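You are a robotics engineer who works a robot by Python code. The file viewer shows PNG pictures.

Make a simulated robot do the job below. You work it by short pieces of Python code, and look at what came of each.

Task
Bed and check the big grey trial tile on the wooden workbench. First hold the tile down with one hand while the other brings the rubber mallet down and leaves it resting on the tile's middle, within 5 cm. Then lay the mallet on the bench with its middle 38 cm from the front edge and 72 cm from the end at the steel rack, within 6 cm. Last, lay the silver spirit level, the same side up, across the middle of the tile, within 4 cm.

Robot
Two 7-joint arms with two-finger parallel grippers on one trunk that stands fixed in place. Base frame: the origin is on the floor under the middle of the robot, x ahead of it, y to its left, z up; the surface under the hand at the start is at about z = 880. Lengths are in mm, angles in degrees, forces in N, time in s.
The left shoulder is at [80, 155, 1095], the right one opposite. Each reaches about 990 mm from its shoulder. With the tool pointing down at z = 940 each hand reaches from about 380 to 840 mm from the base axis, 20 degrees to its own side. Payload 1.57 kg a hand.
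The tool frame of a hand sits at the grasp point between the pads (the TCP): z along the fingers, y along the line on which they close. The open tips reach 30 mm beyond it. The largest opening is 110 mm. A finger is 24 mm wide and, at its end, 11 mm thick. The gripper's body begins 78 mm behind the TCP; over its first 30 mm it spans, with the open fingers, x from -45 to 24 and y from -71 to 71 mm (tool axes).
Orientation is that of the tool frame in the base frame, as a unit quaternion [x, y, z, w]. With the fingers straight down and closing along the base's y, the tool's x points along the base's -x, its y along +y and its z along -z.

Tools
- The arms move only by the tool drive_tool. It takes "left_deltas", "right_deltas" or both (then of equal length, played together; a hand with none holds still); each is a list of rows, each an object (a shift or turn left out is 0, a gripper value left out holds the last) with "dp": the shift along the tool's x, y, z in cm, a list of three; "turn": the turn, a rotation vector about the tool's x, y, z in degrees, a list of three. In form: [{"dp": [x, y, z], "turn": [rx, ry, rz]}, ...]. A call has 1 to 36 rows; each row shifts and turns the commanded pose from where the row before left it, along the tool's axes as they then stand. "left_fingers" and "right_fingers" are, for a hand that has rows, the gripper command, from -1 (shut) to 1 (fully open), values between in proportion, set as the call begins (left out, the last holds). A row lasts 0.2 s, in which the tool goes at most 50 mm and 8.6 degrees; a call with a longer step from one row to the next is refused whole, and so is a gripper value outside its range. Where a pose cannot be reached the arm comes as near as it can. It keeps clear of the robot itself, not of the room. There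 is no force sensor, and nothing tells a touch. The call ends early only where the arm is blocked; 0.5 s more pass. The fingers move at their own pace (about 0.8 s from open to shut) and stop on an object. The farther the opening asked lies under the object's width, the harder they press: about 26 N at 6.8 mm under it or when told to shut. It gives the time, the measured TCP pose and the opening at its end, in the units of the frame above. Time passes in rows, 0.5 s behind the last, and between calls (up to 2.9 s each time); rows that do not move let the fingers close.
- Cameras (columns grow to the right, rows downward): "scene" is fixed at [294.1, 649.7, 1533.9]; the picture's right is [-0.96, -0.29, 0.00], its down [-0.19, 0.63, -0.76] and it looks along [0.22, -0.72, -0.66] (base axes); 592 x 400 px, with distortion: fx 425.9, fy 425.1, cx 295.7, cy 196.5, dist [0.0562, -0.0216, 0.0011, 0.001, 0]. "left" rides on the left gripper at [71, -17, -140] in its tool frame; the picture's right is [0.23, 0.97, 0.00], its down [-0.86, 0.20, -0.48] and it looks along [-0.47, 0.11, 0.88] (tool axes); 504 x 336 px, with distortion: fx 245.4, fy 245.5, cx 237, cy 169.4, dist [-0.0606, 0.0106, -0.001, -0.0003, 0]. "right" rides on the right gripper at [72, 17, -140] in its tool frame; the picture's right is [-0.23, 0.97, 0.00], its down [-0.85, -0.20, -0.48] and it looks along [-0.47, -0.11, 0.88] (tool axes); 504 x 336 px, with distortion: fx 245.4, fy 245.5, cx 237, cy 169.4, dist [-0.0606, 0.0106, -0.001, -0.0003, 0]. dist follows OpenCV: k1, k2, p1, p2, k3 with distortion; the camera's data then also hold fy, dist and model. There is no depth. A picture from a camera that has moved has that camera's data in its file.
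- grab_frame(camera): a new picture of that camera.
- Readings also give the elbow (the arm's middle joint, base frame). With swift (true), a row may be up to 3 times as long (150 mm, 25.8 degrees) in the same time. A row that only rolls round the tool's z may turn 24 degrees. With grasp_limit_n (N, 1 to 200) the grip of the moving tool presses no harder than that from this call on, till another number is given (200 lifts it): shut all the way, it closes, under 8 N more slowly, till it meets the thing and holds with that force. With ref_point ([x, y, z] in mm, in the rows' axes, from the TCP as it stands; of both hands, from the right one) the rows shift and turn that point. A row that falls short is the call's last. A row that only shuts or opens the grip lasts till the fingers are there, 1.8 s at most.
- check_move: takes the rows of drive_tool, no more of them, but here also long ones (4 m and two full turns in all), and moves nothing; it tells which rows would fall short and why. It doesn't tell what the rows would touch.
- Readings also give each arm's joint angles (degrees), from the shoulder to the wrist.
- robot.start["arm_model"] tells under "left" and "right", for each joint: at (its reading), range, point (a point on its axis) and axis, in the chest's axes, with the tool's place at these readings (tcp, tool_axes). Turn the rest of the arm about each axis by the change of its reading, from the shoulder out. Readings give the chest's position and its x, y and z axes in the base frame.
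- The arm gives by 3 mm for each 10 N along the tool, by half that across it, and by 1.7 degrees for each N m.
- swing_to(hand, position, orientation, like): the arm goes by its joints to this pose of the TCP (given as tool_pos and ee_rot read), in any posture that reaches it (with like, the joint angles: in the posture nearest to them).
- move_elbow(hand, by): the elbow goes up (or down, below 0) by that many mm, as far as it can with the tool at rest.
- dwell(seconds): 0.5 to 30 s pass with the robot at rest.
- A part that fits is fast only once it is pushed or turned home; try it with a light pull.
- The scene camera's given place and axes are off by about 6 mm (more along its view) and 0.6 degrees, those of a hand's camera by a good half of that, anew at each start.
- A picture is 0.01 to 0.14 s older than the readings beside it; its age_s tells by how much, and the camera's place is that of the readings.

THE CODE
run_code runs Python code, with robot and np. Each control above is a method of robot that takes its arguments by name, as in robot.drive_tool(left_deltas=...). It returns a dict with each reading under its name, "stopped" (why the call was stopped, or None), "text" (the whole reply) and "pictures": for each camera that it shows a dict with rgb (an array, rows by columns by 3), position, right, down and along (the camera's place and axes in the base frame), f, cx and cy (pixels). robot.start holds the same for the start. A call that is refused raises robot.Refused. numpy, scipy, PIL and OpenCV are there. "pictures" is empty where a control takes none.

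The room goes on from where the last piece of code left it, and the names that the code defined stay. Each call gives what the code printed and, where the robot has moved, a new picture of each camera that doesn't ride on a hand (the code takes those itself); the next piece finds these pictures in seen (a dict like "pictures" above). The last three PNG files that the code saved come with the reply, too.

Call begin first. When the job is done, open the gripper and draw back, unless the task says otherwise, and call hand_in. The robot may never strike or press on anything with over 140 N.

Request:
begin()

```text
The code runs in /workdir/runs/start0.
time_s: 0.0
left_tool_pos: [566.1, 227.0, 1096.9]
left_ee_rot: [0.001, 1.0, -0.001, 0.0]
left_gripper_width: 110.1
left_joint angles: [2.1, 16.9, -2.1, 97.7, -9.4, 65.0, -0.1]
left_elbow: [230.4, 219.4, 1452.0]
right_tool_pos: [592.5, -292.9, 1127.0]
right_ee_rot: [0.0, 1.0, 0.001, -0.001]
right_gripper_width: 110.0
right_joint angles: [9.6, 20.1, -0.9, 86.0, -9.1, 72.3, -7.8]
right_elbow: [251.0, -237.5, 1438.5]
chest position: [83.2, -0.5, 1093.6]
chest axes: [[1.0, 0.0, -0.0032], [0.0, 1.0, 0.0001], [0.0032, -0.0001, 1.0]]
at 0 s; pictures: scene
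```

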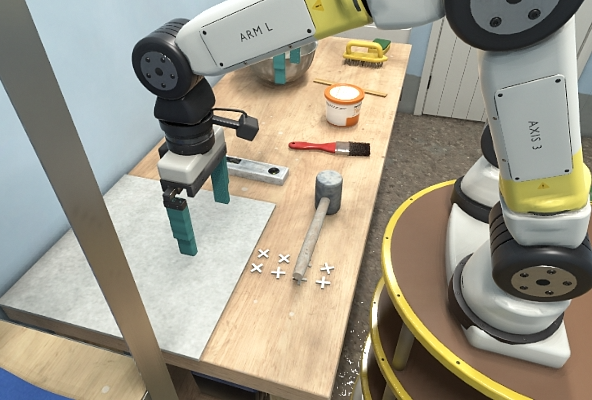

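```python
import json, cv2
from PIL import Image
print({k:(v if k!='pictures' else list(v)) for k,v in robot.start.items()})
def save(p,name,s=2):
    Image.fromarray(p['rgb']).resize((p['rgb'].shape[1]*s,p['rgb'].shape[0]*s),Image.LANCZOS).save(name)
P={}
for c in ['scene','left','right']:
    r=robot.grab_frame(camera=c)
    p=r['pictures'][c]; P[c]=p
    print({k:v for k,v in p.items() if k!='rgb'})
    save(p,c+'.png')
```

```text
{'stopped': None, 'text': 'time_s: 0.0\nleft_tool_pos: [566.1, 227.0, 1096.9]\nleft_ee_rot: [0.001, 1.0, -0.001, 0.0]\nleft_gripper_width: 110.1\nleft_joint angles: [2.1, 16.9, -2.1, 97.7, -9.4, 65.0, -0.1]\nleft_elbow: [230.4, 219.4, 1452.0]\nright_tool_pos: [592.5, -292.9, 1127.0]\nright_ee_rot: [0.0, 1.0, 0.001, -0.001]\nright_gripper_width: 110.0\nright_joint angles: [9.6, 20.1, -0.9, 86.0, -9.1, 72.3, -7.8]\nright_elbow: [251.0, -237.5, 1438.5]\nchest position: [83.2, -0.5, 1093.6]\nchest axes: [[1.0, 0.0, -0.0032], [0.0, 1.0, 0.0001], [0.0032, -0.0001, 1.0]]', 'time_s': 0.0, 'left_tool_pos': [566.1, 227.0, 1096.9], 'left_ee_rot': [0.001, 1.0, -0.001, 0.0], 'left_gripper_width': 110.1, 'left_joint angles': [2.1, 16.9, -2.1, 97.7, -9.4, 65.0, -0.1], 'left_elbow': [230.4, 219.4, 1452.0], 'right_tool_pos': [592.5, -292.9, 1127.0], 'right_ee_rot': [0.0, 1.0, 0.001, -0.001], 'right_gripper_width': 110.0, 'right_joint angles': [9.6, 20.1, -0.9, 86.0, -9.1, 72.3, -7.8], 'right_elbow': [251.0, -237.5, 1438.5], 'chest position': [83.2, -0.5, 1093.6], 'chest axes': [[1.0, 0.0, -0.0032], [0.0, 1.0, 0.0001], [0.0032, -0.0001, 1.0]], 'pictures': ['scene', 'right', 'left'], 'arm_model': {'left': {'at': [2.08, 16.85, -2.05, 97.68, -9.43, 64.99, -0.09], 'range': [[-129.0, 129.0], [-84.0, 118.0], [-147.0, 147.0], [2.0, 147.0], [-164.0, 164.0], [-115.0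, 115.0], [-172.0, 172.0]], 'point': [[-3.0, 131.2, -147.7], [-3.5, 155.2, 0.3], [30.3, 174.3, 111.4], [145.8, 220.0, 359.3], [262.8, 226.5, 347.3], [477.6, 226.8, 248.5], [478.0, 226.8, 178.5]], 'axis': [[-0.0031, 0.1594, 0.9872], [-0.0357, 0.9866, -0.1595], [-0.2867, -0.163, -0.944], [-0.07, 0.9864, -0.149], [-0.9085, -0.0013, 0.4178], [-0.0016, 1.0, -0.0002], [-0.0056, 0.0002, 1.0]], 'slides': [False, False, False, False, False, False, False], 'tcp': [479.0, 226.7, 5.5], 'tool_axes': [[-1.0, 0.0, -0.0056], [0.0, 1.0, -0.0002], [0.0056, -0.0002, -1.0]]}, 'right': {'at': [9.6, 20.09, -0.91, 86.05, -9.13, 72.28, -7.8], 'range': [[-129.0, 129.0], [-84.0, 118.0], [-147.0, 147.0], [2.0, 147.0], [-164.0, 164.0], [-115.0, 115.0], [-172.0, 172.0]], 'point': [[-3.0, -131.0, -147.7], [-3.5, -154.8, 0.4], [36.0, -179.1, 108.5], [163.8, -240.1, 346.9], [279.5, -262.1, 349.9], [503.0, -292.7, 279.1], [503.4, -292.7, 209.1]], 'axis': [[0.0031, 0.1592, -0.9872], [0.1663, 0.9734, 0.1575], [0.3357, -0.206, 0.9192], [0.181, 0.9717, 0.1517], [0.9454, -0.1294, -0.2992], [0.1357, 0.9907, 0.0004], [0.0053, -0.0003, -1.0]], 'slides': [False, False, False, False, False, False, False], 'tcp': [504.3, -292.8, 36.1], 'tool_axes': [[-1.0, -0.0001, -0.0053], [-0.0001, 1.0, -0.0003], [0.0053, -0.0003, -1.0]]}}}
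{'position': array([ 294.1,  649.7, 1533.9]), 'right': array([-0.9577, -0.2876,  0.    ]), 'down': array([-0.1886,  0.6279, -0.7551]), 'along': array([ 0.2172, -0.7232, -0.6556]), 'f': 425.9, 'cx': 295.7, 'cy': 196.5, 'fy': 425.1, 'dist': array([ 0.0562, -0.0216,  0.0011,  0.001 ,  0.    ]), 'model': 'radial', 'age_s': 0.067}
{'position': array([ 493.9,  210.5, 1237.6]), 'right': array([-2.277e-01,  9.737e-01,  5.000e-04]), 'down': array([0.8555, 0.1999, 0.4776]), 'along': array([ 0.465 ,  0.1091, -0.8785]), 'f': 245.4, 'cx': 237.0, 'cy': 169.4, 'fy': 245.5, 'dist': array([-0.0606,  0.0106, -0.001 , -0.0003,  0.    ]), 'model': 'radial', 'age_s': 0.047}
{'position': array([ 522.1, -277.8, 1266.6]), 'right': array([ 2.266e-01,  9.740e-01, -3.000e-04]), 'down': array([ 0.8552, -0.1988,  0.4787]), 'along': array([ 0.4661, -0.1087, -0.8779]), 'f': 245.4, 'cx': 237.0, 'cy': 169.4, 'fy': 245.5, 'dist': array([-0.0606,  0.0106, -0.001 , -0.0003,  0.    ]), 'model': 'radial', 'age_s': 0.028}
at 0 s; pictures: scene.png, left.png, right.png
```

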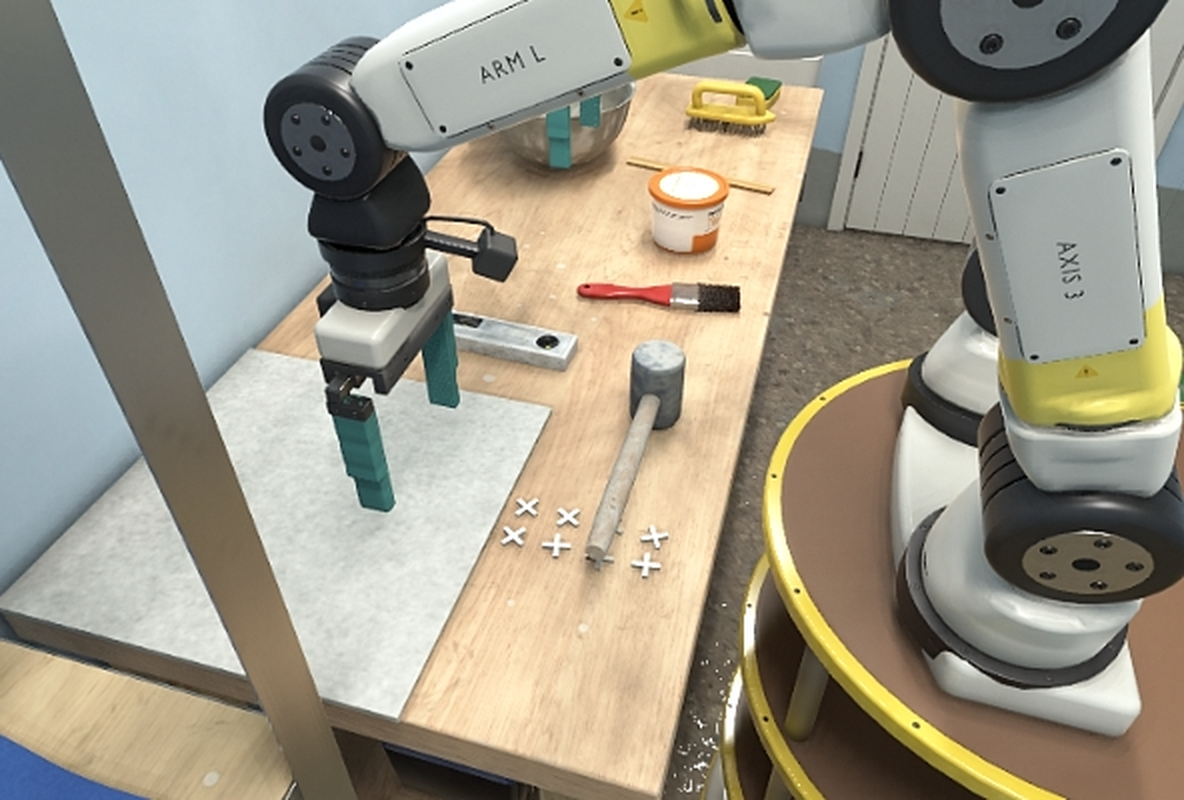

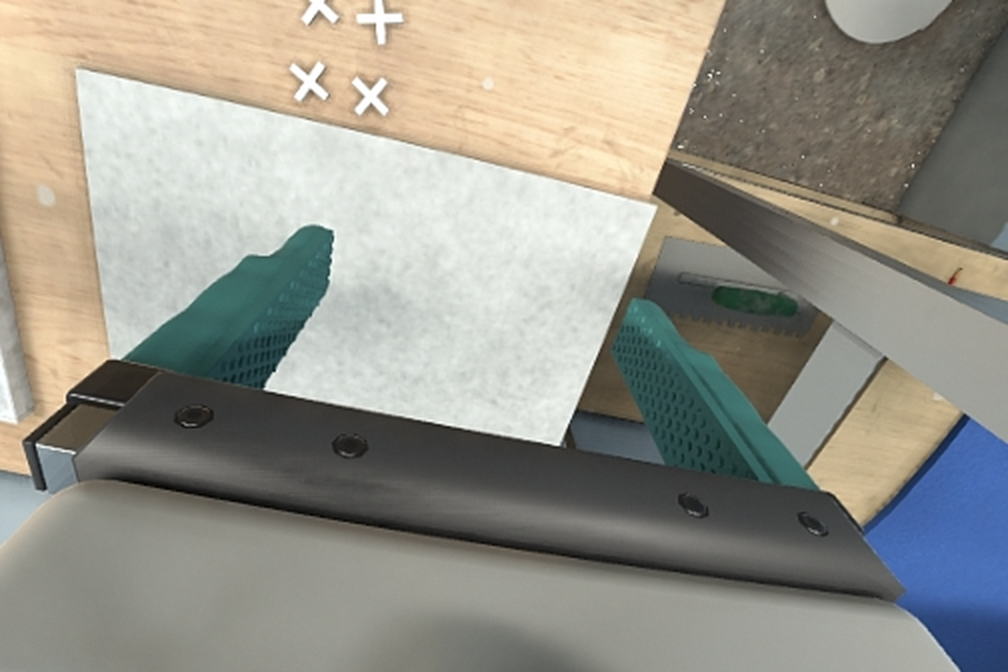

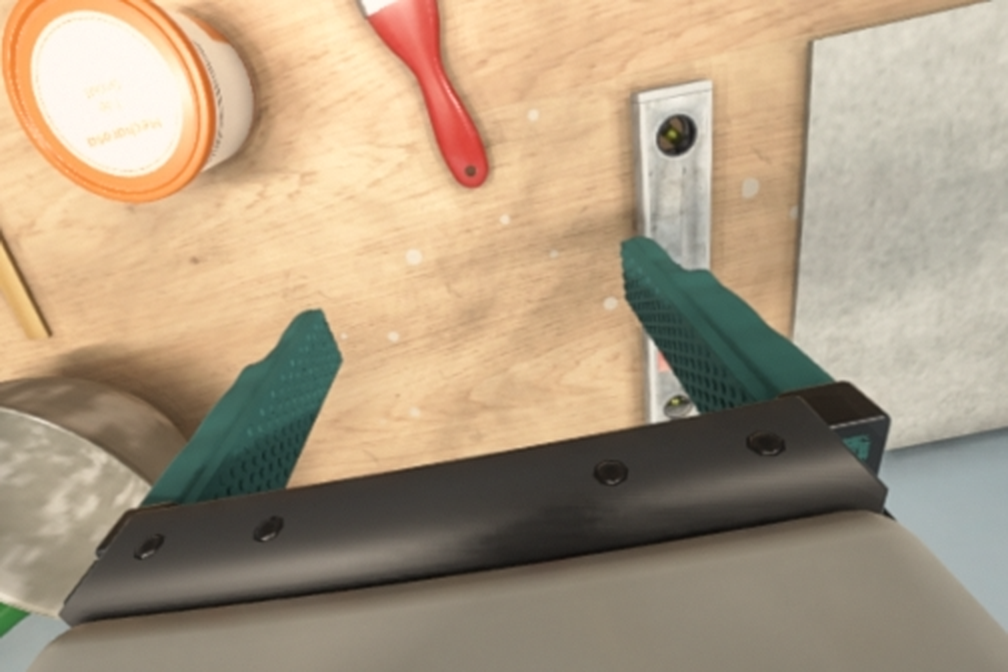

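```python
from scipy.spatial.transform import Rotation as Rot
np.set_printoptions(precision=1,suppress=True)
def Kof(p): return np.array([[p['f'],0,p['cx']],[0,p['fy'],p['cy']],[0,0,1.]])
def ray(p,u,v):
    x,y=cv2.undistortPoints(np.array([[[u,v]]],float),Kof(p),np.array(p['dist'],float))[0,0]
    d=x*np.array(p['right'])+y*np.array(p['down'])+np.array(p['along'])
    return np.array(p['position'],float),d/np.linalg.norm(d)
def onz(p,u,v,z,s=1):
    if s!=1: u=(u+.5)/s-.5; v=(v+.5)/s-.5
    o,d=ray(p,u,v); return o+d*(z-o[2])/d[2]
def proj(p,X):
    X=np.atleast_2d(np.array(X,float))-p['position']
    C=np.stack([X@p['right'],X@p['down'],X@p['along']],1)
    return cv2.projectPoints(C,np.zeros(3),np.zeros(3),Kof(p),np.array(p['dist'],float))[0][:,0]
def tri(obs,s=1):
    A=np.zeros((3,3));b=np.zeros(3);L=[]
    for p,u,v in obs:
        o,d=ray(p,(u+.5)/s-.5,(v+.5)/s-.5);M=np.eye(3)-np.outer(d,d);A+=M;b+=M@o;L.append((M,o))
    X=np.linalg.solve(A,b);return X,[round(np.linalg.norm(M@(X-o)),1) for M,o in L]
S,Lp,Rp=P['scene'],P['left'],P['right']
print('tile fr',tri([(S,551,408),(Lp,77,69),(Rp,812,40)],2))
print('tile fl',tri([(S,398,718),(Lp,656,206)],2))
print('spacer',tri([(S,526,507),(Lp,309,81)],2))
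print('spacer',tri([(S,513,536),(Lp,370,96)],2))
print('level vial',tri([(S,547,341),(Rp,676,134)],2))
print('brush hole',tri([(S,586,290),(Rp,470,171)],2))
for n,(u,v) in dict(t1=(551,408),t2=(398,718),t3=(0,606),t4=(251,349),bfl=(660,797),bfr=(823,88),bf=(745,420),head=(656,422)).items():
    print(n,onz(S,u,v,880,2),onz(S,u,v,888,2))
def crop(p,box,name,s=6):
    im=Image.fromarray(p['rgb']).crop(box); im.resize((im.width*s,im.height*s),Image.LANCZOS).save(name)
crop(S,(210,130,390,310),'c1.png',6)
```

```text
tile fr (array([548. , -42.6, 878.8]), [np.float64(5.7), np.float64(6.6), np.float64(1.7)])
tile fl (array([544.8, 357.9, 882.3]), [np.float64(0.0), np.float64(0.0)])
spacer (array([524.8, 103.9, 867.9]), [np.float64(4.2), np.float64(4.2)])
spacer (array([524.3, 145.4, 869.3]), [np.float64(3.2), np.float64(3.2)])
level vial (array([ 590.8, -143.2,  887.3]), [np.float64(0.2), np.float64(0.2)])
brush hole (array([ 587.1, -296.7,  865. ]), [np.float64(0.1), np.float64(0.1)])
t1 [548.4 -33.8 880. ] [545.3 -25.4 888. ]
t2 [545.7 356.8 880. ] [542.6 360.4 888. ]
t3 [934.6 358.1 880. ] [926.7 361.6 888. ]
t4 [938.8 -31.2 880. ] [930.9 -22.8 888. ]
bfl [328.7 357.  880. ] [328.3 360.6 888. ]
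bfr [  340.2 -1081.2   880. ] [  339.7 -1060.    888. ]
bf [332.3 -77.6 880. ] [331.8 -68.7 888. ]
head [427.5 -45.4 880. ] [425.8 -36.9 888. ]
at 0 s; pictures: c1.png
```

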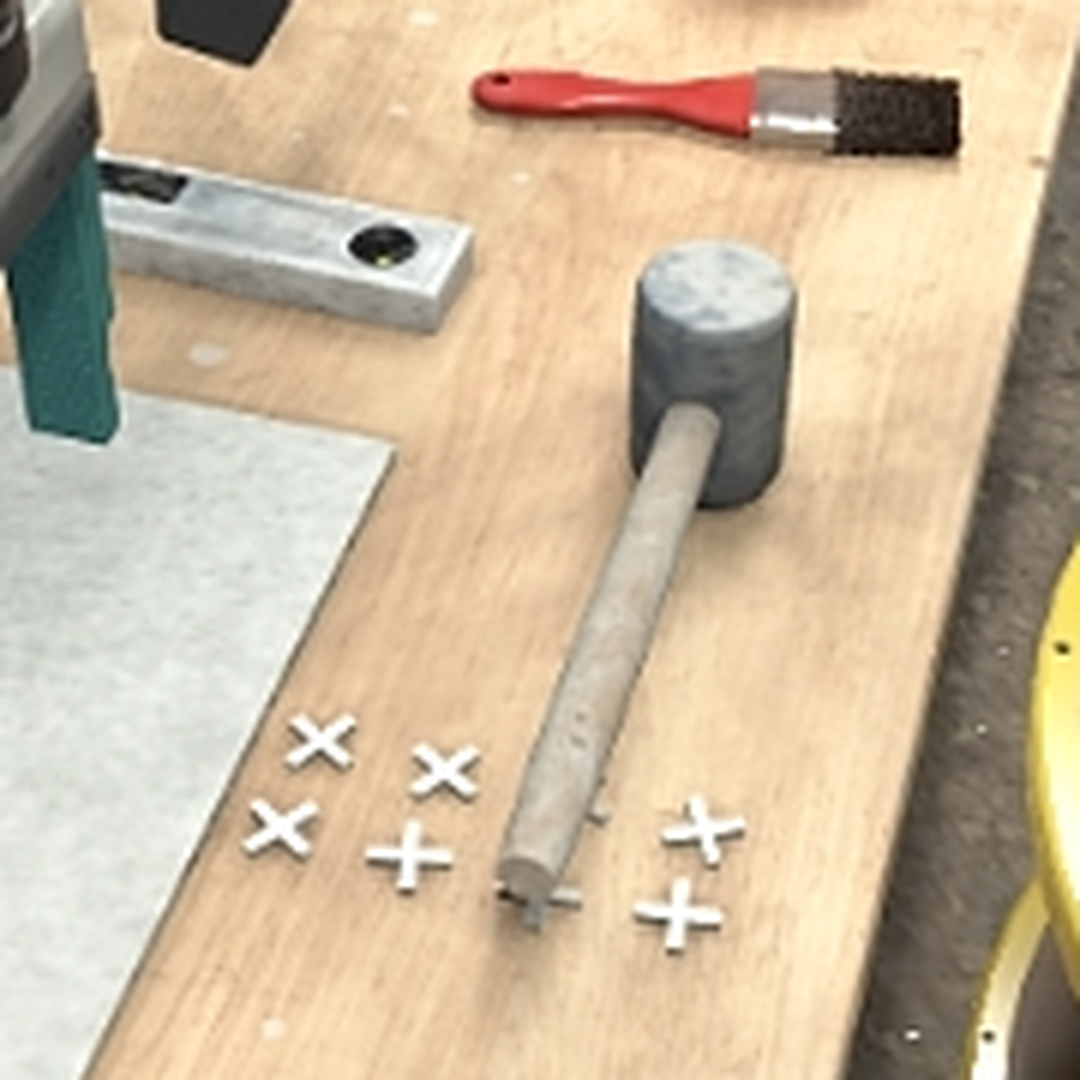

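```python
ST=dict(robot.start)
CMD={h:(np.array(ST[h+'_tool_pos'],float),Rot.from_quat([0,1,0,0])) for h in('left','right')}
def meas(h): return np.array(ST[h+'_tool_pos'],float),Rot.from_quat(ST[h+'_ee_rot'])
CMD={h:meas(h) for h in CMD}
R0=Rot.from_quat([0,1,0,0])
def ori(yaw=0,pitch=0,roll=0):
    # yaw about base z; pitch>0 tips fingers toward (yawed) +x ; roll>0 tips fingers toward (yawed) +y
    return Rot.from_euler('z',yaw,degrees=True)*Rot.from_euler('y',-pitch,degrees=True)*Rot.from_euler('x',roll,degrees=True)*R0
def rows(h,pos,R=None,step=35,astep=6,n=None,start=None):
    p0,Ra=start or CMD[h]; pos=np.array(pos,float); R=Ra if R is None else R
    rv=(Ra.inv()*R).as_rotvec()
    if n is None: n=max(1,int(np.ceil(max(np.linalg.norm(pos-p0)/step,np.degrees(np.linalg.norm(rv))/astep))))
    t=np.linspace(0,1,n+1)
    out=[]
    for i in range(n):
        Ri=Ra*Rot.from_rotvec(rv*t[i])
        out.append({'dp':(Ri.inv().apply((pos-p0)*(t[i+1]-t[i]))/10).tolist(),'turn':np.degrees(rv*(t[i+1]-t[i])).tolist()})
    return out,(pos,R)
def rep(hs=('left','right')):
    for h in hs:
        p,R=meas(h); c,Rc=CMD[h]
        print(h,'pos',p,'err',p-c,'rot err',np.degrees((R*Rc.inv()).as_rotvec()),'w',ST[h+'_gripper_width'],'elb',ST[h+'_elbow'],'j',ST[h+'_joint angles'])
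def upd(r):
    for k,v in r.items():
        if k!='pictures': ST[k]=v
    if r['stopped']: print('STOPPED',r['stopped'],r['text'])
def go(h,pos,R=None,f=None,step=35,astep=6,n=None,q=False,**kw):
    rw,end=rows(h,pos,R,step,astep,n)
    a={h+'_deltas':rw}
    if f is not None: a[h+'_fingers']=f
    r=robot.drive_tool(**a,**kw); upd(r); CMD[h]=end
    if not q: rep([h])
    if r['stopped']: raise RuntimeError('stopped')
    return r
def chk(h,wps):
    st=CMD[h]; al=[]
    for pos,R in wps:
        rw,st=rows(h,pos,R,150,25,start=st); al+=rw
    print(robot.check_move(**{h+'_deltas':al})['text'])
def snap(c,name=None,s=2):
    p=robot.grab_frame(camera=c)['pictures'][c]
    save(p,(name or c)+'.png',s); P[name or c]=p; return p
chk('left',[((470,120,1150),ori(0,-25))])
chk('right',[((640,-290,1200),ori(0,-5))])
```

```text
every row is in reach
every row is in reach
at 0 s; pictures: scene
```

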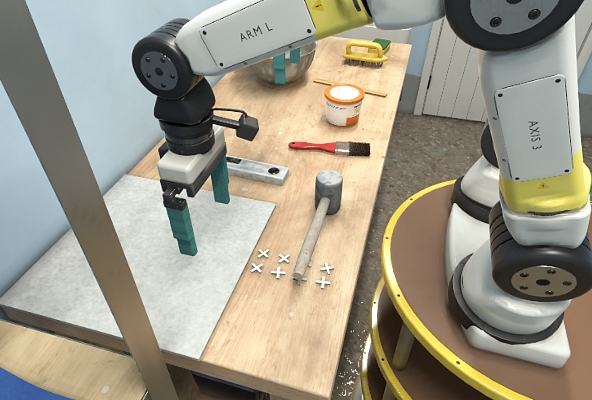

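```python
go('left',(450,120,1100),ori(0,-20))
go('right',(680,-260,1150),ori(0,-10))
snap('left','L1');snap('right','R1');snap('scene','S1')
```

```text
left pos [ 445.3  119.4 1099.1] err [-4.7 -0.6 -0.9] rot err [ 0.4 -0.1  0.1] w 110.1 elb [211.1, 193.5, 1466.1] j [-7.4, 14.1, 2.2, 106.9, -6.1, 80.3, 13.5]
right pos [ 678.6 -261.2 1152.6] err [-1.4 -1.2  2.6] rot err [-0.2 -0.2 -0.2] w 110.0 elb [366.7, -221.7, 1353.4] j [4.8, 41.8, -0.6, 47.1, -9.8, 99.8, -5.4]
at 4 s; pictures: scene, L1.png, R1.png, S1.png
```

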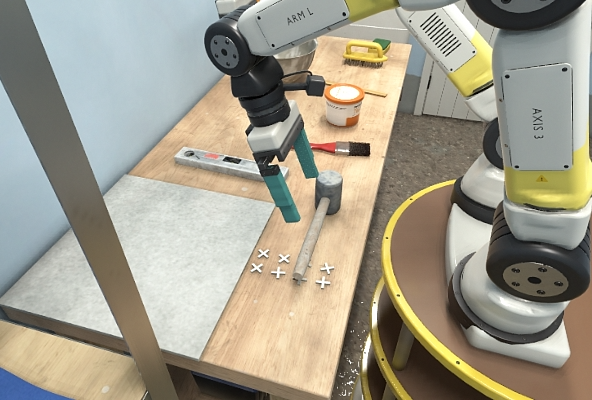

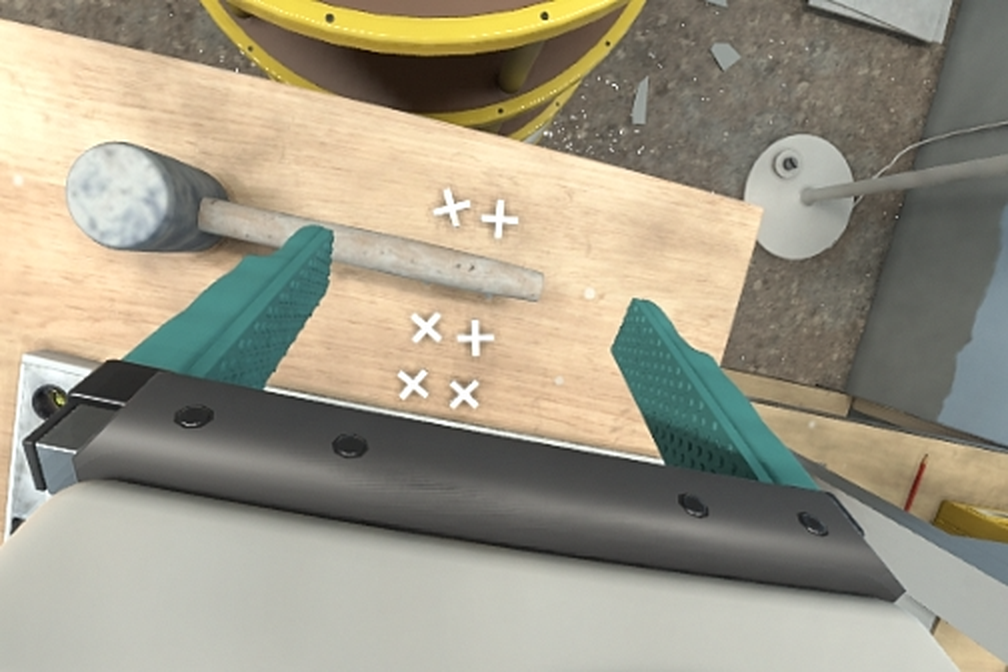

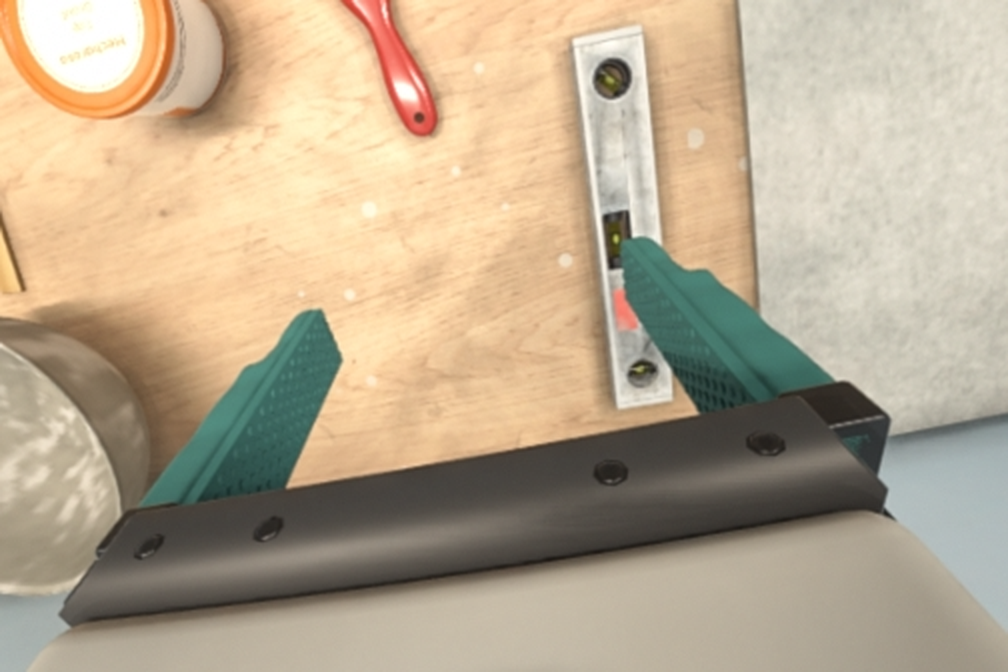

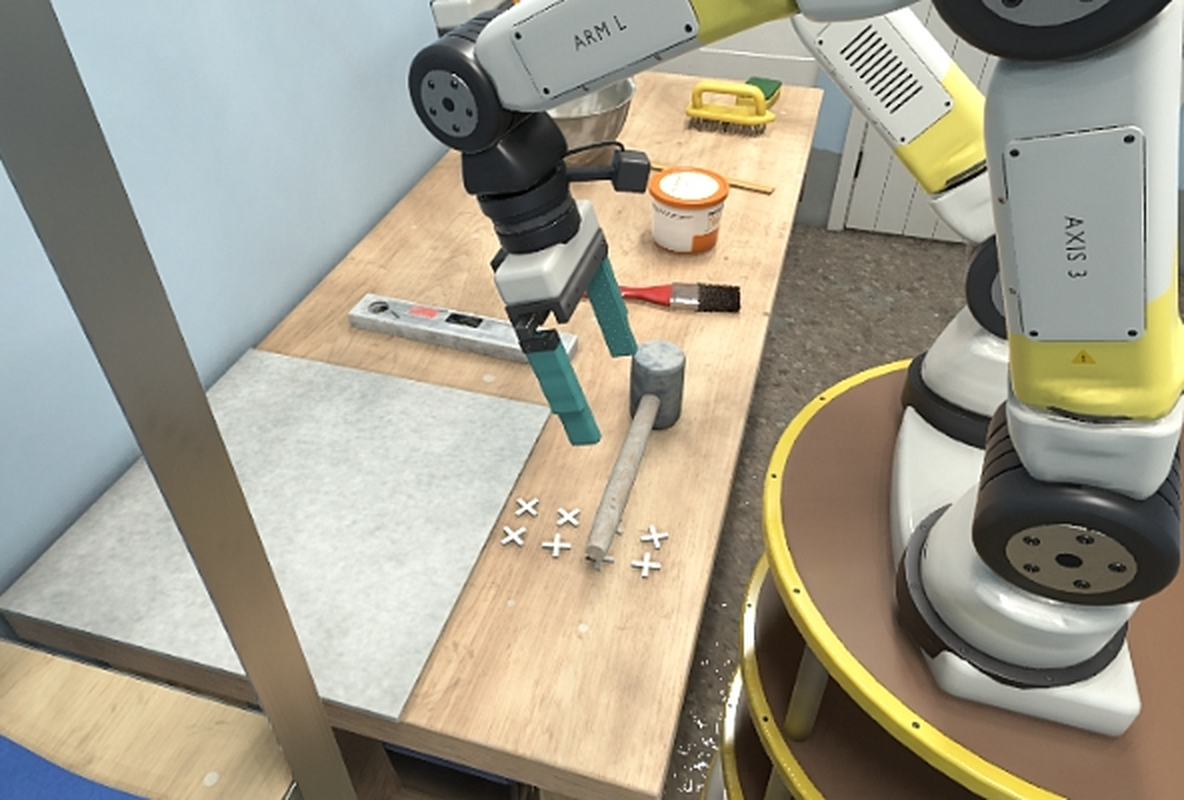

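```python
L1,R1,S1=P['L1'],P['R1'],P['S1']
print('head top',tri([(S,659,356),(L1,117,196)],2))
print('handle end',tri([(S,596,554),(L1,542,287)],2))
print('handle root',tri([(S,651,403),(L1,205,216)],2))
print('bench corner',tri([(S,660,797),(L1,762,208)],2))
print('sp',tri([(S,526,507),(L1,413,384)],2),tri([(Lp,309,81),(L1,413,384)],2))
print('sp',tri([(S,513,536),(L1,464,393)],2),tri([(Lp,370,96),(L1,464,393)],2))
print('sp',tri([(S,646,564),(L1,500,218)],2))
print('dot',tri([(S,583,628),(L1,589,294)],2))
print('dot',tri([(S,511,603),(L1,558,380),(Lp,488,84)],2))
print('dot',tri([(S1,488,378),(R1,695,138),(Rp,750,188),(Lp,46,195)],2))
print('lvl vial1',tri([(S,547,341),(R1,611,78),(Rp,676,134)],2))
print('lvl vial2',tri([(S1,379,307),(R1,642,372)],2))
for u,v in [(572,39),(641,26),(673,401),(617,409)]: print('lvl',onz(R1,u,v,892,2))
print('post',tri([(S,330,735),(Lp,668,160)],2))
for u,v in [(762,208),(722,360),(0,20),(400,110)]: print('bench',onz(L1,u,v,870,2))
for u,v in [(148,440),(100,330),(20,290),(0,205),(224,50),(437,125)]: print('R1',onz(R1,u,v,870,2))
```

```text
head top (array([433. , -89.9, 941.1]), [np.float64(4.7), np.float64(4.7)])
handle end (array([429.8, 180.6, 917. ]), [np.float64(1.3), np.float64(1.3)])
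handle root (array([433.3, -56.7, 898.1]), [np.float64(3.5), np.float64(3.5)])
bench corner (array([328.3, 354. , 873.9]), [np.float64(0.8), np.float64(0.8)])
sp (array([527.3, 106.8, 868.8]), [np.float64(0.8), np.float64(0.8)]) (array([520.6, 107.1, 887.8]), [np.float64(1.0), np.float64(1.0)])
sp (array([525.8, 148.4, 871.4]), [np.float64(0.6), np.float64(0.6)]) (array([520.6, 146.8, 886.9]), [np.float64(0.6), np.float64(0.6)])
sp (array([387.9, 146.6, 876.5]), [np.float64(3.2), np.float64(3.2)])
dot (array([427.4, 229.5, 872.5]), [np.float64(1.3), np.float64(1.3)])
dot (array([498.7, 221.6, 871.4]), [np.float64(1.8), np.float64(1.0), np.float64(2.7)])
dot (array([643.2, -82.1, 871.7]), [np.float64(6.9), np.float64(1.2), np.float64(4.2), np.float64(7.6)])
lvl vial1 (array([ 588.8, -144.3,  888. ]), [np.float64(2.2), np.float64(4.2), np.float64(2.1)])
lvl vial2 (array([ 829.1, -153. ,  884.7]), [np.float64(1.9), np.float64(1.9)])
lvl [ 553.  -170.9  892. ]
lvl [ 555.6 -120.1  892. ]
lvl [ 862.4 -129.5  892. ]
lvl [ 859.8 -180.7  892. ]
post (array([548.5, 373.3, 886.3]), [np.float64(40.6), np.float64(40.6)])
bench [326.4 356.5 870. ]
bench [455.7 358.8 870. ]
bench [ 324.5 -233.7  870. ]
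bench [323.7  56.3 870. ]
R1 [ 810.6 -663.5  870. ]
R1 [ 685.6 -657.5  870. ]
R1 [ 629.2 -722.8  870. ]
R1 [ 551.1 -700.1  870. ]
R1 [ 488.7 -439.5  870. ]
R1 [ 585.9 -284.8  870. ]
at 4 s; pictures: none, as the robot has not moved
```

```python
def az(p,u,v,s=2):
    o,d=ray(p,(u+.5)/s-.5,(v+.5)/s-.5); return o[:2],d[:2]/np.linalg.norm(d[:2])
def inter(a,b):
    t=np.linalg.solve(np.array([a[1],-b[1]]).T,b[0]-a[0]); return a[0]+t[0]*a[1]
for s_ in [(100,400),(172,400),(0,160),(62,160)]:
    print(s_,np.degrees(np.arctan2(*az(S,*s_)[1][::-1])))
for s_ in [(112,400),(186,400)]:
  for l_ in [(1000,300),(1000,418)]:
    print(inter(az(S,*s_),az(Lp,*l_)))
go('left',(680,170,1130),ori(0,-5))
snap('left','L2')
go('right',(470,-120,1110),ori(0,-20))
snap('right','R2')
```

```text
(100, 400) -36.095992116662224
(172, 400) -40.259824737280226
(0, 160) -37.14133366980767
(62, 160) -40.042446443233615
[523.6 478.3]
[561.1 450.3]
[520.6 451.9]
[553.5 423.2]
left pos [ 678.8  169.1 1128.7] err [-1.2 -0.9 -1.3] rot err [ 0.2  0.6 -0. ] w 110.1 elb [347.5, 186.3, 1383.5] j [-2.8, 37.2, 0.1, 61.2, -9.2, 87.4, 4.2]
right pos [ 467.8 -118.7 1108.6] err [-2.2  1.3 -1.4] rot err [ 0.  -0.3  0. ] w 110.0 elb [224.1, -194.0, 1456.2] j [-6.9, 16.2, 2.7, 102.1, -6.1, 82.6, 13.1]
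at 8 s; pictures: scene, L2.png, R2.png
```

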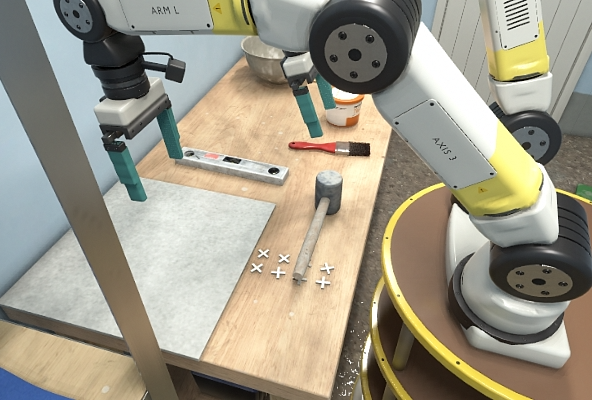

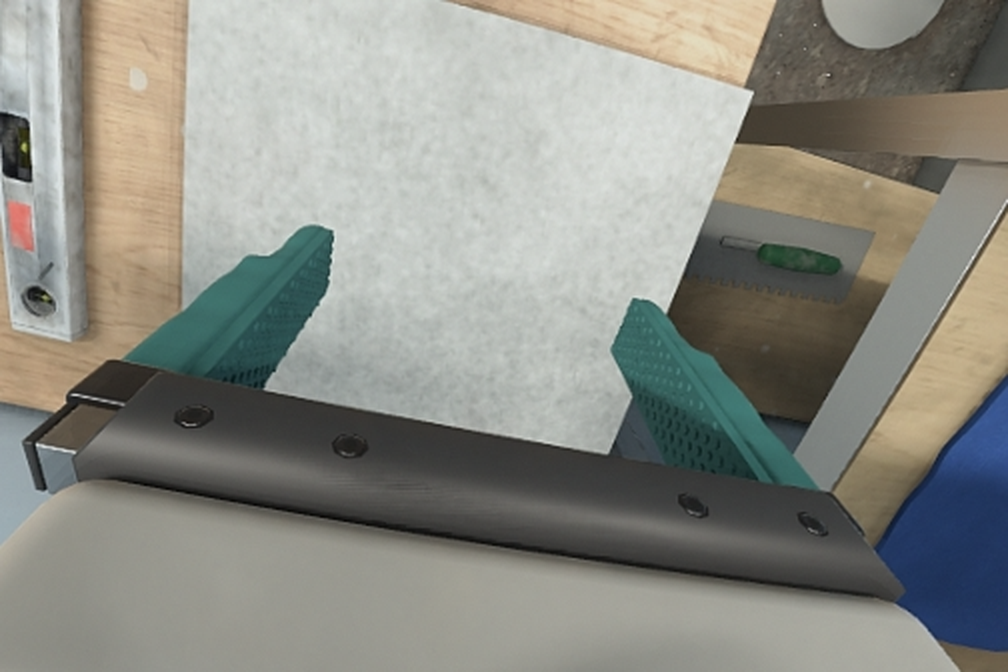

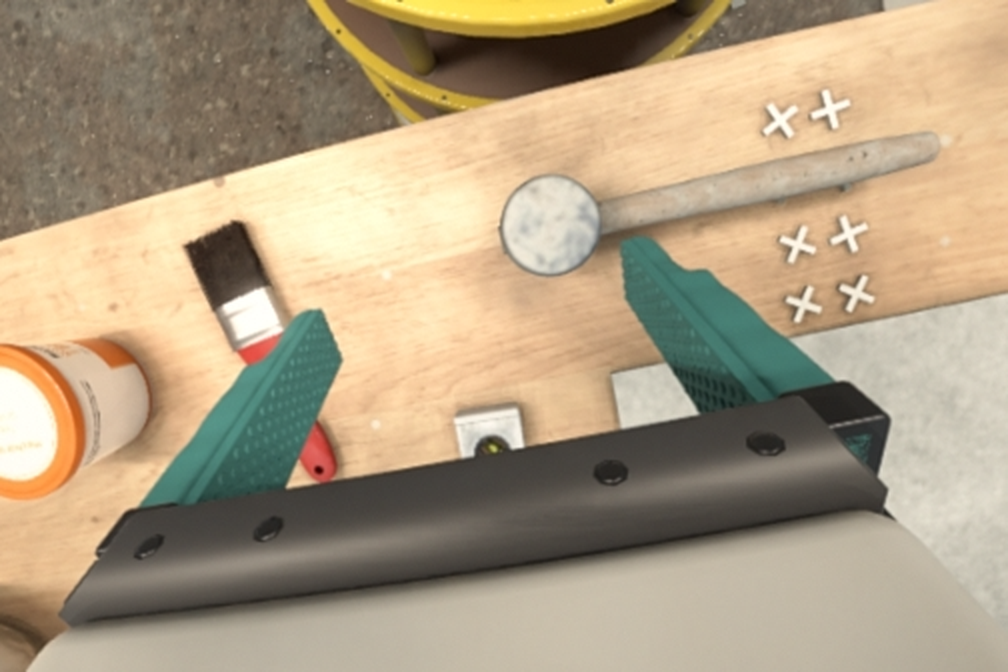

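```python
L2,R2=P['L2'],P['R2']
from scipy.optimize import least_squares
V={'S':(S,'s'),'Lp':(Lp,'l'),'L1':(L1,'l'),'L2':(L2,'l'),'Rp':(Rp,'r'),'R1':(R1,'r'),'R2':(R2,'r')}
OB={
'tile_fr':{'S':(551,408),'Lp':(77,69),'Rp':(812,40),'R2':(612,372)},
'tile_fl':{'S':(398,718),'Lp':(656,206),'L2':(753,91)},
'sp1':{'S':(526,507),'Lp':(309,81),'L1':(413,384),'R2':(803,303)},
'sp2':{'S':(513,536),'Lp':(370,96),'L1':(464,393),'R2':(856,293)},
'sp3':{'S':(568,516),'Lp':(319,8),'L1':(426,327),'R2':(797,244)},
'sp4':{'S':(556,545),'Lp':(380,18),'L1':(475,338),'R2':(848,233)},
'sp5':{'S':(654,537),'L1':(452,207),'R2':(780,120)},
'sp6':{'S':(646,564),'L1':(500,218),'R2':(830,109)},
'dot1':{'S':(583,628),'L1':(589,294),'R2':(945,141)},
'dot2':{'S':(511,603),'L1':(558,380),'Lp':(488,84),'R2':(945,241)},
'dot3':{'S':(488,378),'R1':(695,138),'Rp':(750,188),'Lp':(46,195),'L2':(138,79)},
'dot4':{'S':(594,319),'R2':(376,424),'Rp':(533,115),'R1':(478,68)},
'brush':{'S':(586,290),'Rp':(470,171),'R1':(419,117),'R2':(318,469)},
'vial1':{'S':(547,341),'R1':(611,78),'Rp':(676,134),'R2':(490,448)},
'vial2':{'S':(379,307),'R1':(642,372),'L2':(39,299)},
'head':{'S':(659,356),'L1':(117,196),'R2':(551,225)},
'hend':{'S':(596,554),'L1':(542,287),'R2':(938,145)},
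'bcorner':{'S':(660,797),'L1':(762,208)},
}
def corr(p,c):
    B=np.array([p['right'],p['down'],p['along']]).T
    B2=B@Rot.from_rotvec(np.radians(c[3:])).as_matrix()
    q=dict(p);q['position']=p['position']+B@c[:3];q['right'],q['down'],q['along']=B2.T;return q
def BA(OB,V):
    names=list(OB)
    X0=np.array([tri([(V[k][0],*uv) for k,uv in OB[n].items()],2)[0] for n in names])
    def res(x):
        C=dict(zip('slr',x[:18].reshape(3,6)));X=x[18:].reshape(-1,3);r=[]
        Q={k:corr(p,C[c]) for k,(p,c) in V.items()}
        for n,Xi in zip(names,X):
            for k,uv in OB[n].items(): r+=list((proj(Q[k],Xi)[0]-((np.array(uv)+.5)/2-.5))/0.7)
        r+=list(C['s']/[6,6,9,.6,.6,.6])+list(C['l']/[3,3,4,.35,.35,.35])+list(C['r']/[3,3,4,.35,.35,.35])
        return np.array(r)
    s=least_squares(res,np.r_[np.zeros(18),X0.ravel()],loss='soft_l1')
    print('rms',np.sqrt(np.mean(s.fun**2)))
    return dict(zip('slr',s.x[:18].reshape(3,6))),dict(zip(names,s.x[18:].reshape(-1,3)))
CC,XX=BA(OB,V)
print(CC)
for k,v in XX.items(): print(k,v)
Q={k:corr(p,CC[c]) for k,(p,c) in V.items()}
zt=(XX['tile_fr'][2]+XX['tile_fl'][2])/2
for uv in [(551,408),(398,718),(0,606),(251,349)]: print(onz(Q['S'],*uv,zt,2))
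for uv in [(190,0),(182,310),(612,450),(445,0)]: print('L2',onz(Q['L2'],*uv,zt,2))
for uv in [(1000,416),(895,437),(738,0),(758,300)]: print('R1',onz(Q['R1'],*uv,zt,2))
print(inter(az(Q['S'],112,400),az(Q['L2'],1000,90)),inter(az(Q['S'],186,400),az(Q['L2'],1000,158)))
```

```text
rms 0.5883329106846917
{'s': array([-3.9, -1. , -6.7,  0.7,  0.5,  0.1]), 'l': array([-1.4,  1.6,  0.7, -0.1, -0. , -0.4]), 'r': array([ 0. , -2.5, -0.5, -0. ,  0.1,  0.1])}
tile_fr [547.6 -45.3 887.6]
tile_fl [545.8 352.  890.2]
sp1 [523.8 105.6 887.1]
sp2 [523.7 145.5 887.1]
sp3 [480.  106.9 886. ]
sp4 [479.  144.6 886.9]
sp5 [389.4 106.7 886.1]
sp6 [389.2 142.5 887. ]
dot1 [428.1 224.5 882.7]
dot2 [499.4 217.9 883. ]
dot3 [641.1 -84.5 881.7]
dot4 [ 553.8 -241.   881.6]
brush [ 579.7 -293.8  893.1]
vial1 [ 585.4 -148.2  903.6]
vial2 [ 820.5 -155.5  903.7]
head [431.9 -75.9 968.5]
hend [430.8 177.6 931. ]
bcorner [329.9 348.3 878.3]
[547.8 -45.3 888.9]
[546.1 351.2 888.9]
[935.2 349.4 888.9]
[941.7 -45.7 888.9]
L2 [583.3 -45.1 888.9]
L2 [811.3 -46.1 888.9]
L2 [866.5 355.8 888.9]
L2 [545.8 122.7 888.9]
R1 [947.8 181.  888.9]
R1 [948.   80.2 888.9]
R1 [551.2 -46.3 888.9]
R1 [781.9 -46.3 888.9]
[510.3 490.3] [569.4 409.5]
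at 8 s; pictures: none, as the robot has not moved
```

```python
M=np.array([747,154.]); H=np.array([432,-76.])
def fw(yaw): return np.array([np.cos(np.radians(yaw)),np.sin(np.radians(yaw))])
TILT=28; GD=55
g=np.r_[H-GD*fw(-90),925]
Y=20
p1=np.r_[M+(15-GD)*fw(Y),933]; p2=np.r_[M+(112-GD)*fw(Y),933]
go('left',(620,280,1020),ori(0,0),f=-1)
chk('right',[(g+[0,0,130],ori(-90,TILT)),(g,ori(-90,TILT)),(g+[0,0,130],ori(-90,TILT)),((600,-30,1060),ori(-30,TILT)),(p1+[0,0,100],ori(Y,TILT)),(p1,ori(Y,TILT)),(p2,ori(Y,TILT))])
snap('left')
```

```text
left pos [ 616.6  280.7 1021.8] err [-3.4  0.7  1.8] rot err [-0.1  0.3  0. ] w 0.0 elb [297.6, 241.0, 1413.3] j [8.8, 28.3, -2.0, 91.1, -9.3, 59.3, -5.9]
every row is in reach
at 10 s; pictures: scene, left.png
```

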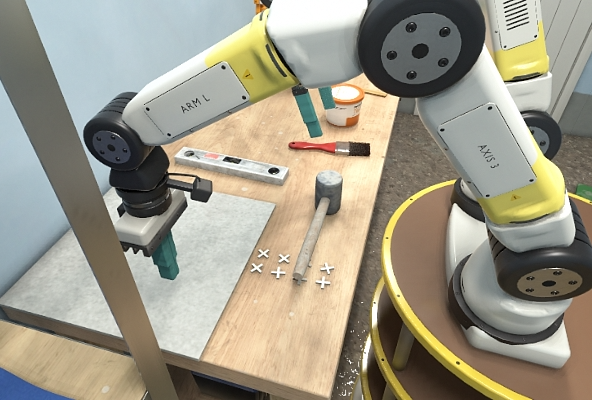

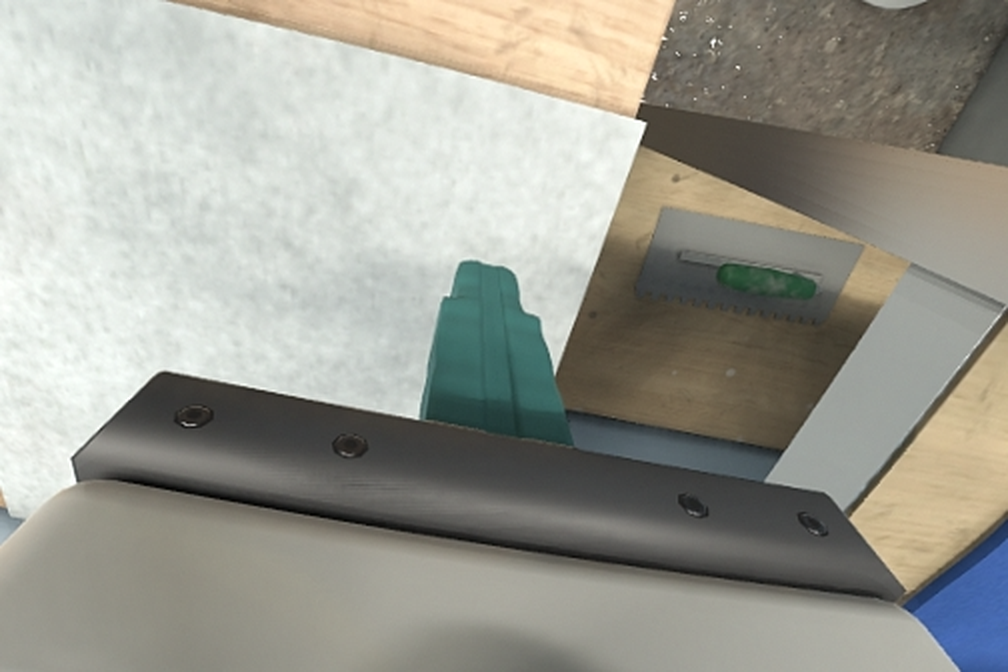

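```python
upd(robot.dwell(seconds=0.5)); rep(['left'])
go('left',(620,280,940),step=20)
for z in [930,926,923,920,917]:
    go('left',(620,280,z),n=1)
```

```text
left pos [ 616.6  280.7 1021.8] err [-3.4  0.7  1.8] rot err [-0.1  0.3  0. ] w 0.0 elb [297.6, 241.0, 1413.3] j [8.8, 28.3, -2.0, 91.1, -9.3, 59.3, -5.9]
left pos [618.  280.1 940. ] err [-2.   0.1  0. ] rot err [0.  0.  0.1] w 0.0 elb [327.8, 246.1, 1386.1] j [9.6, 34.4, -2.6, 95.3, -10.0, 48.6, -5.2]
left pos [619.  279.5 931.2] err [-1.  -0.5  1.2] rot err [0.  0.  0.1] w 0.0 elb [333.9, 247.6, 1382.4] j [9.7, 35.3, -2.7, 95.6, -10.1, 47.5, -5.2]
left pos [619.5 279.4 926.4] err [-0.5 -0.6  0.4] rot err [0.  0.  0.1] w 0.0 elb [335.3, 246.8, 1381.4] j [9.8, 35.6, -2.7, 95.7, -10.1, 47.0, -5.2]
left pos [618.7 279.2 925.1] err [-1.3 -0.8  2.1] rot err [0.  0.  0.1] w 0.0 elb [336.8, 242.8, 1377.2] j [9.8, 35.8, -2.8, 95.8, -10.1, 46.7, -5.2]
left pos [617.8 280.2 921.5] err [-2.2  0.2  1.5] rot err [0.  0.  0.1] w 0.0 elb [338.7, 249.1, 1377.6] j [9.7, 36.0, -2.8, 96.1, -10.1, 46.3, -5.1]
left pos [619.6 281.  917.8] err [-0.4  1.   0.8] rot err [0.  0.  0.1] w 0.0 elb [338.2, 248.4, 1378.5] j [9.8, 36.4, -2.8, 95.9, -10.1, 46.0, -5.1]
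at 14 s; pictures: scene
```

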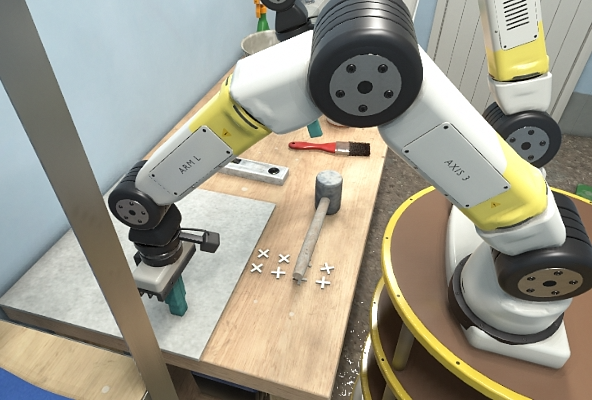

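```python
for z in [915,913,911]:
    go('left',(620,280,z),n=1)
snap('left')
```

```text
left pos [619.6 281.  917.5] err [-0.4  1.   2.5] rot err [0.  0.  0.1] w 0.0 elb [341.5, 246.6, 1375.1] j [9.8, 36.4, -2.8, 95.9, -10.1, 46.0, -5.1]
left pos [619.6 281.  917.5] err [-0.4  1.   4.5] rot err [0.  0.  0.1] w 0.0 elb [341.2, 246.7, 1373.6] j [9.8, 36.5, -2.8, 95.8, -10.1, 46.0, -5.1]
left pos [619.6 281.  917.5] err [-0.4  1.   6.5] rot err [0.  0.  0.1] w 0.0 elb [341.2, 246.7, 1373.6] j [9.8, 36.6, -2.8, 95.7, -10.1, 46.1, -5.2]
at 15 s; pictures: scene, left.png
```

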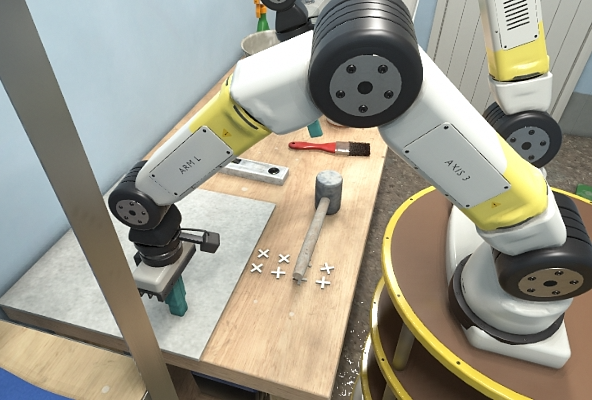

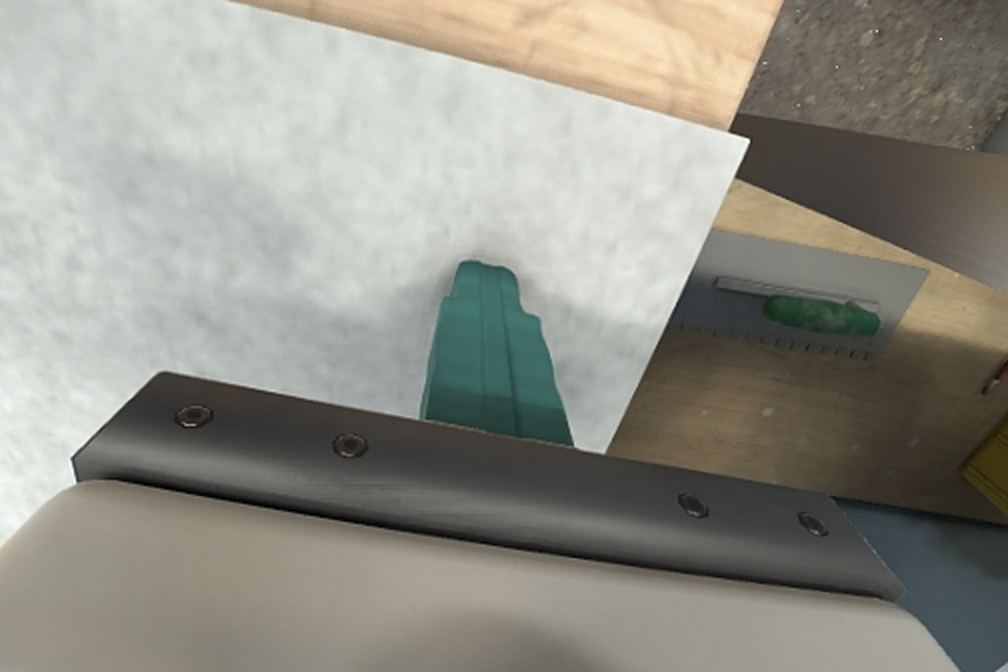

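```python
go('right',g+[0,10,130],ori(-90,TILT),f=0.2)
rep(['left'])
snap('right','R3')
```

```text
right pos [ 431.   -11.8 1054.3] err [-1.  -0.8 -0.7] rot err [-0.4  0.  -0.3] w 66.1 elb [212.6, -93.7, 1462.7] j [-41.5, 21.1, -2.9, 114.4, -29.0, 72.3, 144.8]
left pos [619.7 281.  917.5] err [-0.3  1.   6.5] rot err [0.  0.  0.1] w 0.0 elb [340.0, 247.7, 1375.8] j [9.8, 36.6, -2.8, 95.7, -10.1, 46.1, -5.1]
at 19 s; pictures: scene, R3.png
```

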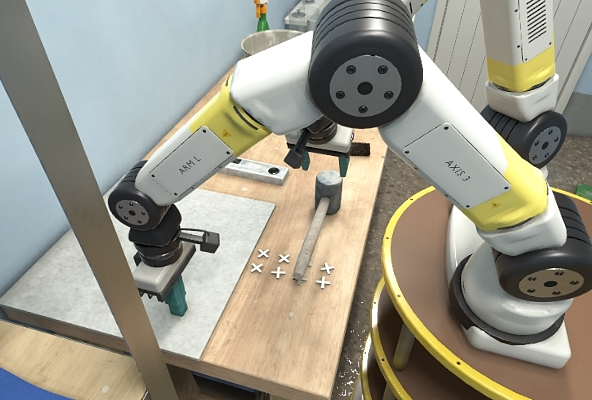

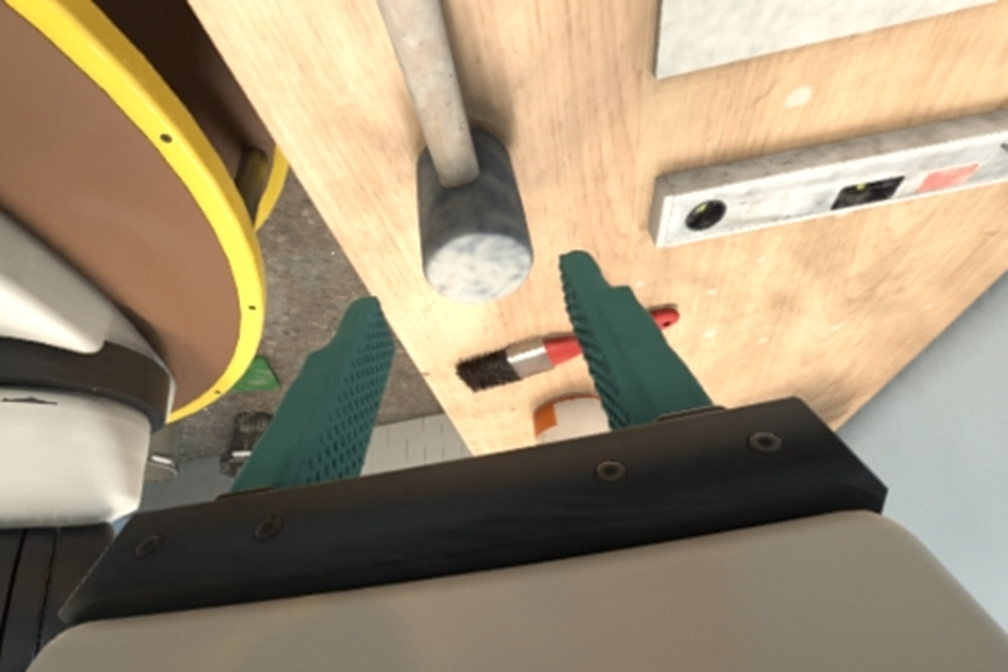

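```python
def cq(p,c): return corr(p,CC[c[0]])
def mallet_pts(head,u,zb,r=29.5,h=88,L=254):
    t=np.linspace(0,2*np.pi,30);u=np.array(u,float);n=np.array([-u[1],u[0]])
    pts=[np.c_[head[0]+r*np.cos(t),head[1]+r*np.sin(t),np.full(30,z)] for z in (zb,zb+h)]
    s=np.linspace(r,L,16)
    for o in (-11.5,11.5): pts.append(np.c_[np.array(head)+np.outer(s,u)+o*n,np.full(16,zb+h/2)])
    return np.vstack(pts)
def overlay(p,pts,name,s=2,box=None):
    im=np.array(Image.fromarray(p['rgb']).resize((p['rgb'].shape[1]*s,p['rgb'].shape[0]*s),Image.LANCZOS))
    pts=np.array(pts,float); pts=pts[(pts-p['position'])@p['along']>20]
    for u,v in proj(p,pts):
        if abs(u)<2000 and abs(v)<2000: cv2.circle(im,(int((u+.5)*s),int((v+.5)*s)),2,(255,0,0),-1)
    im=Image.fromarray(im)
    if box: im=im.crop([b*s for b in box])
    im.save(name)
R3=cq(P['R3'],'r')
mp=mallet_pts(H,(-0.005,1),880)
overlay(R3,mp,'o1.png',4,(140,0,340,200));overlay(Q['S'],mp,'o2.png',6,(260,150,380,300));overlay(Q['L1'],mp,'o3.png',4,(0,50,300,180))
print(tri([(R3,477,267),(Q['R2'],551,225),(Q['L1'],117,196)],2))
```

```text
(array([431.4, -75.9, 967. ]), [np.float64(1.3), np.float64(0.3), np.float64(1.3)])
at 19 s; pictures: o1.png, o2.png, o3.png
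```

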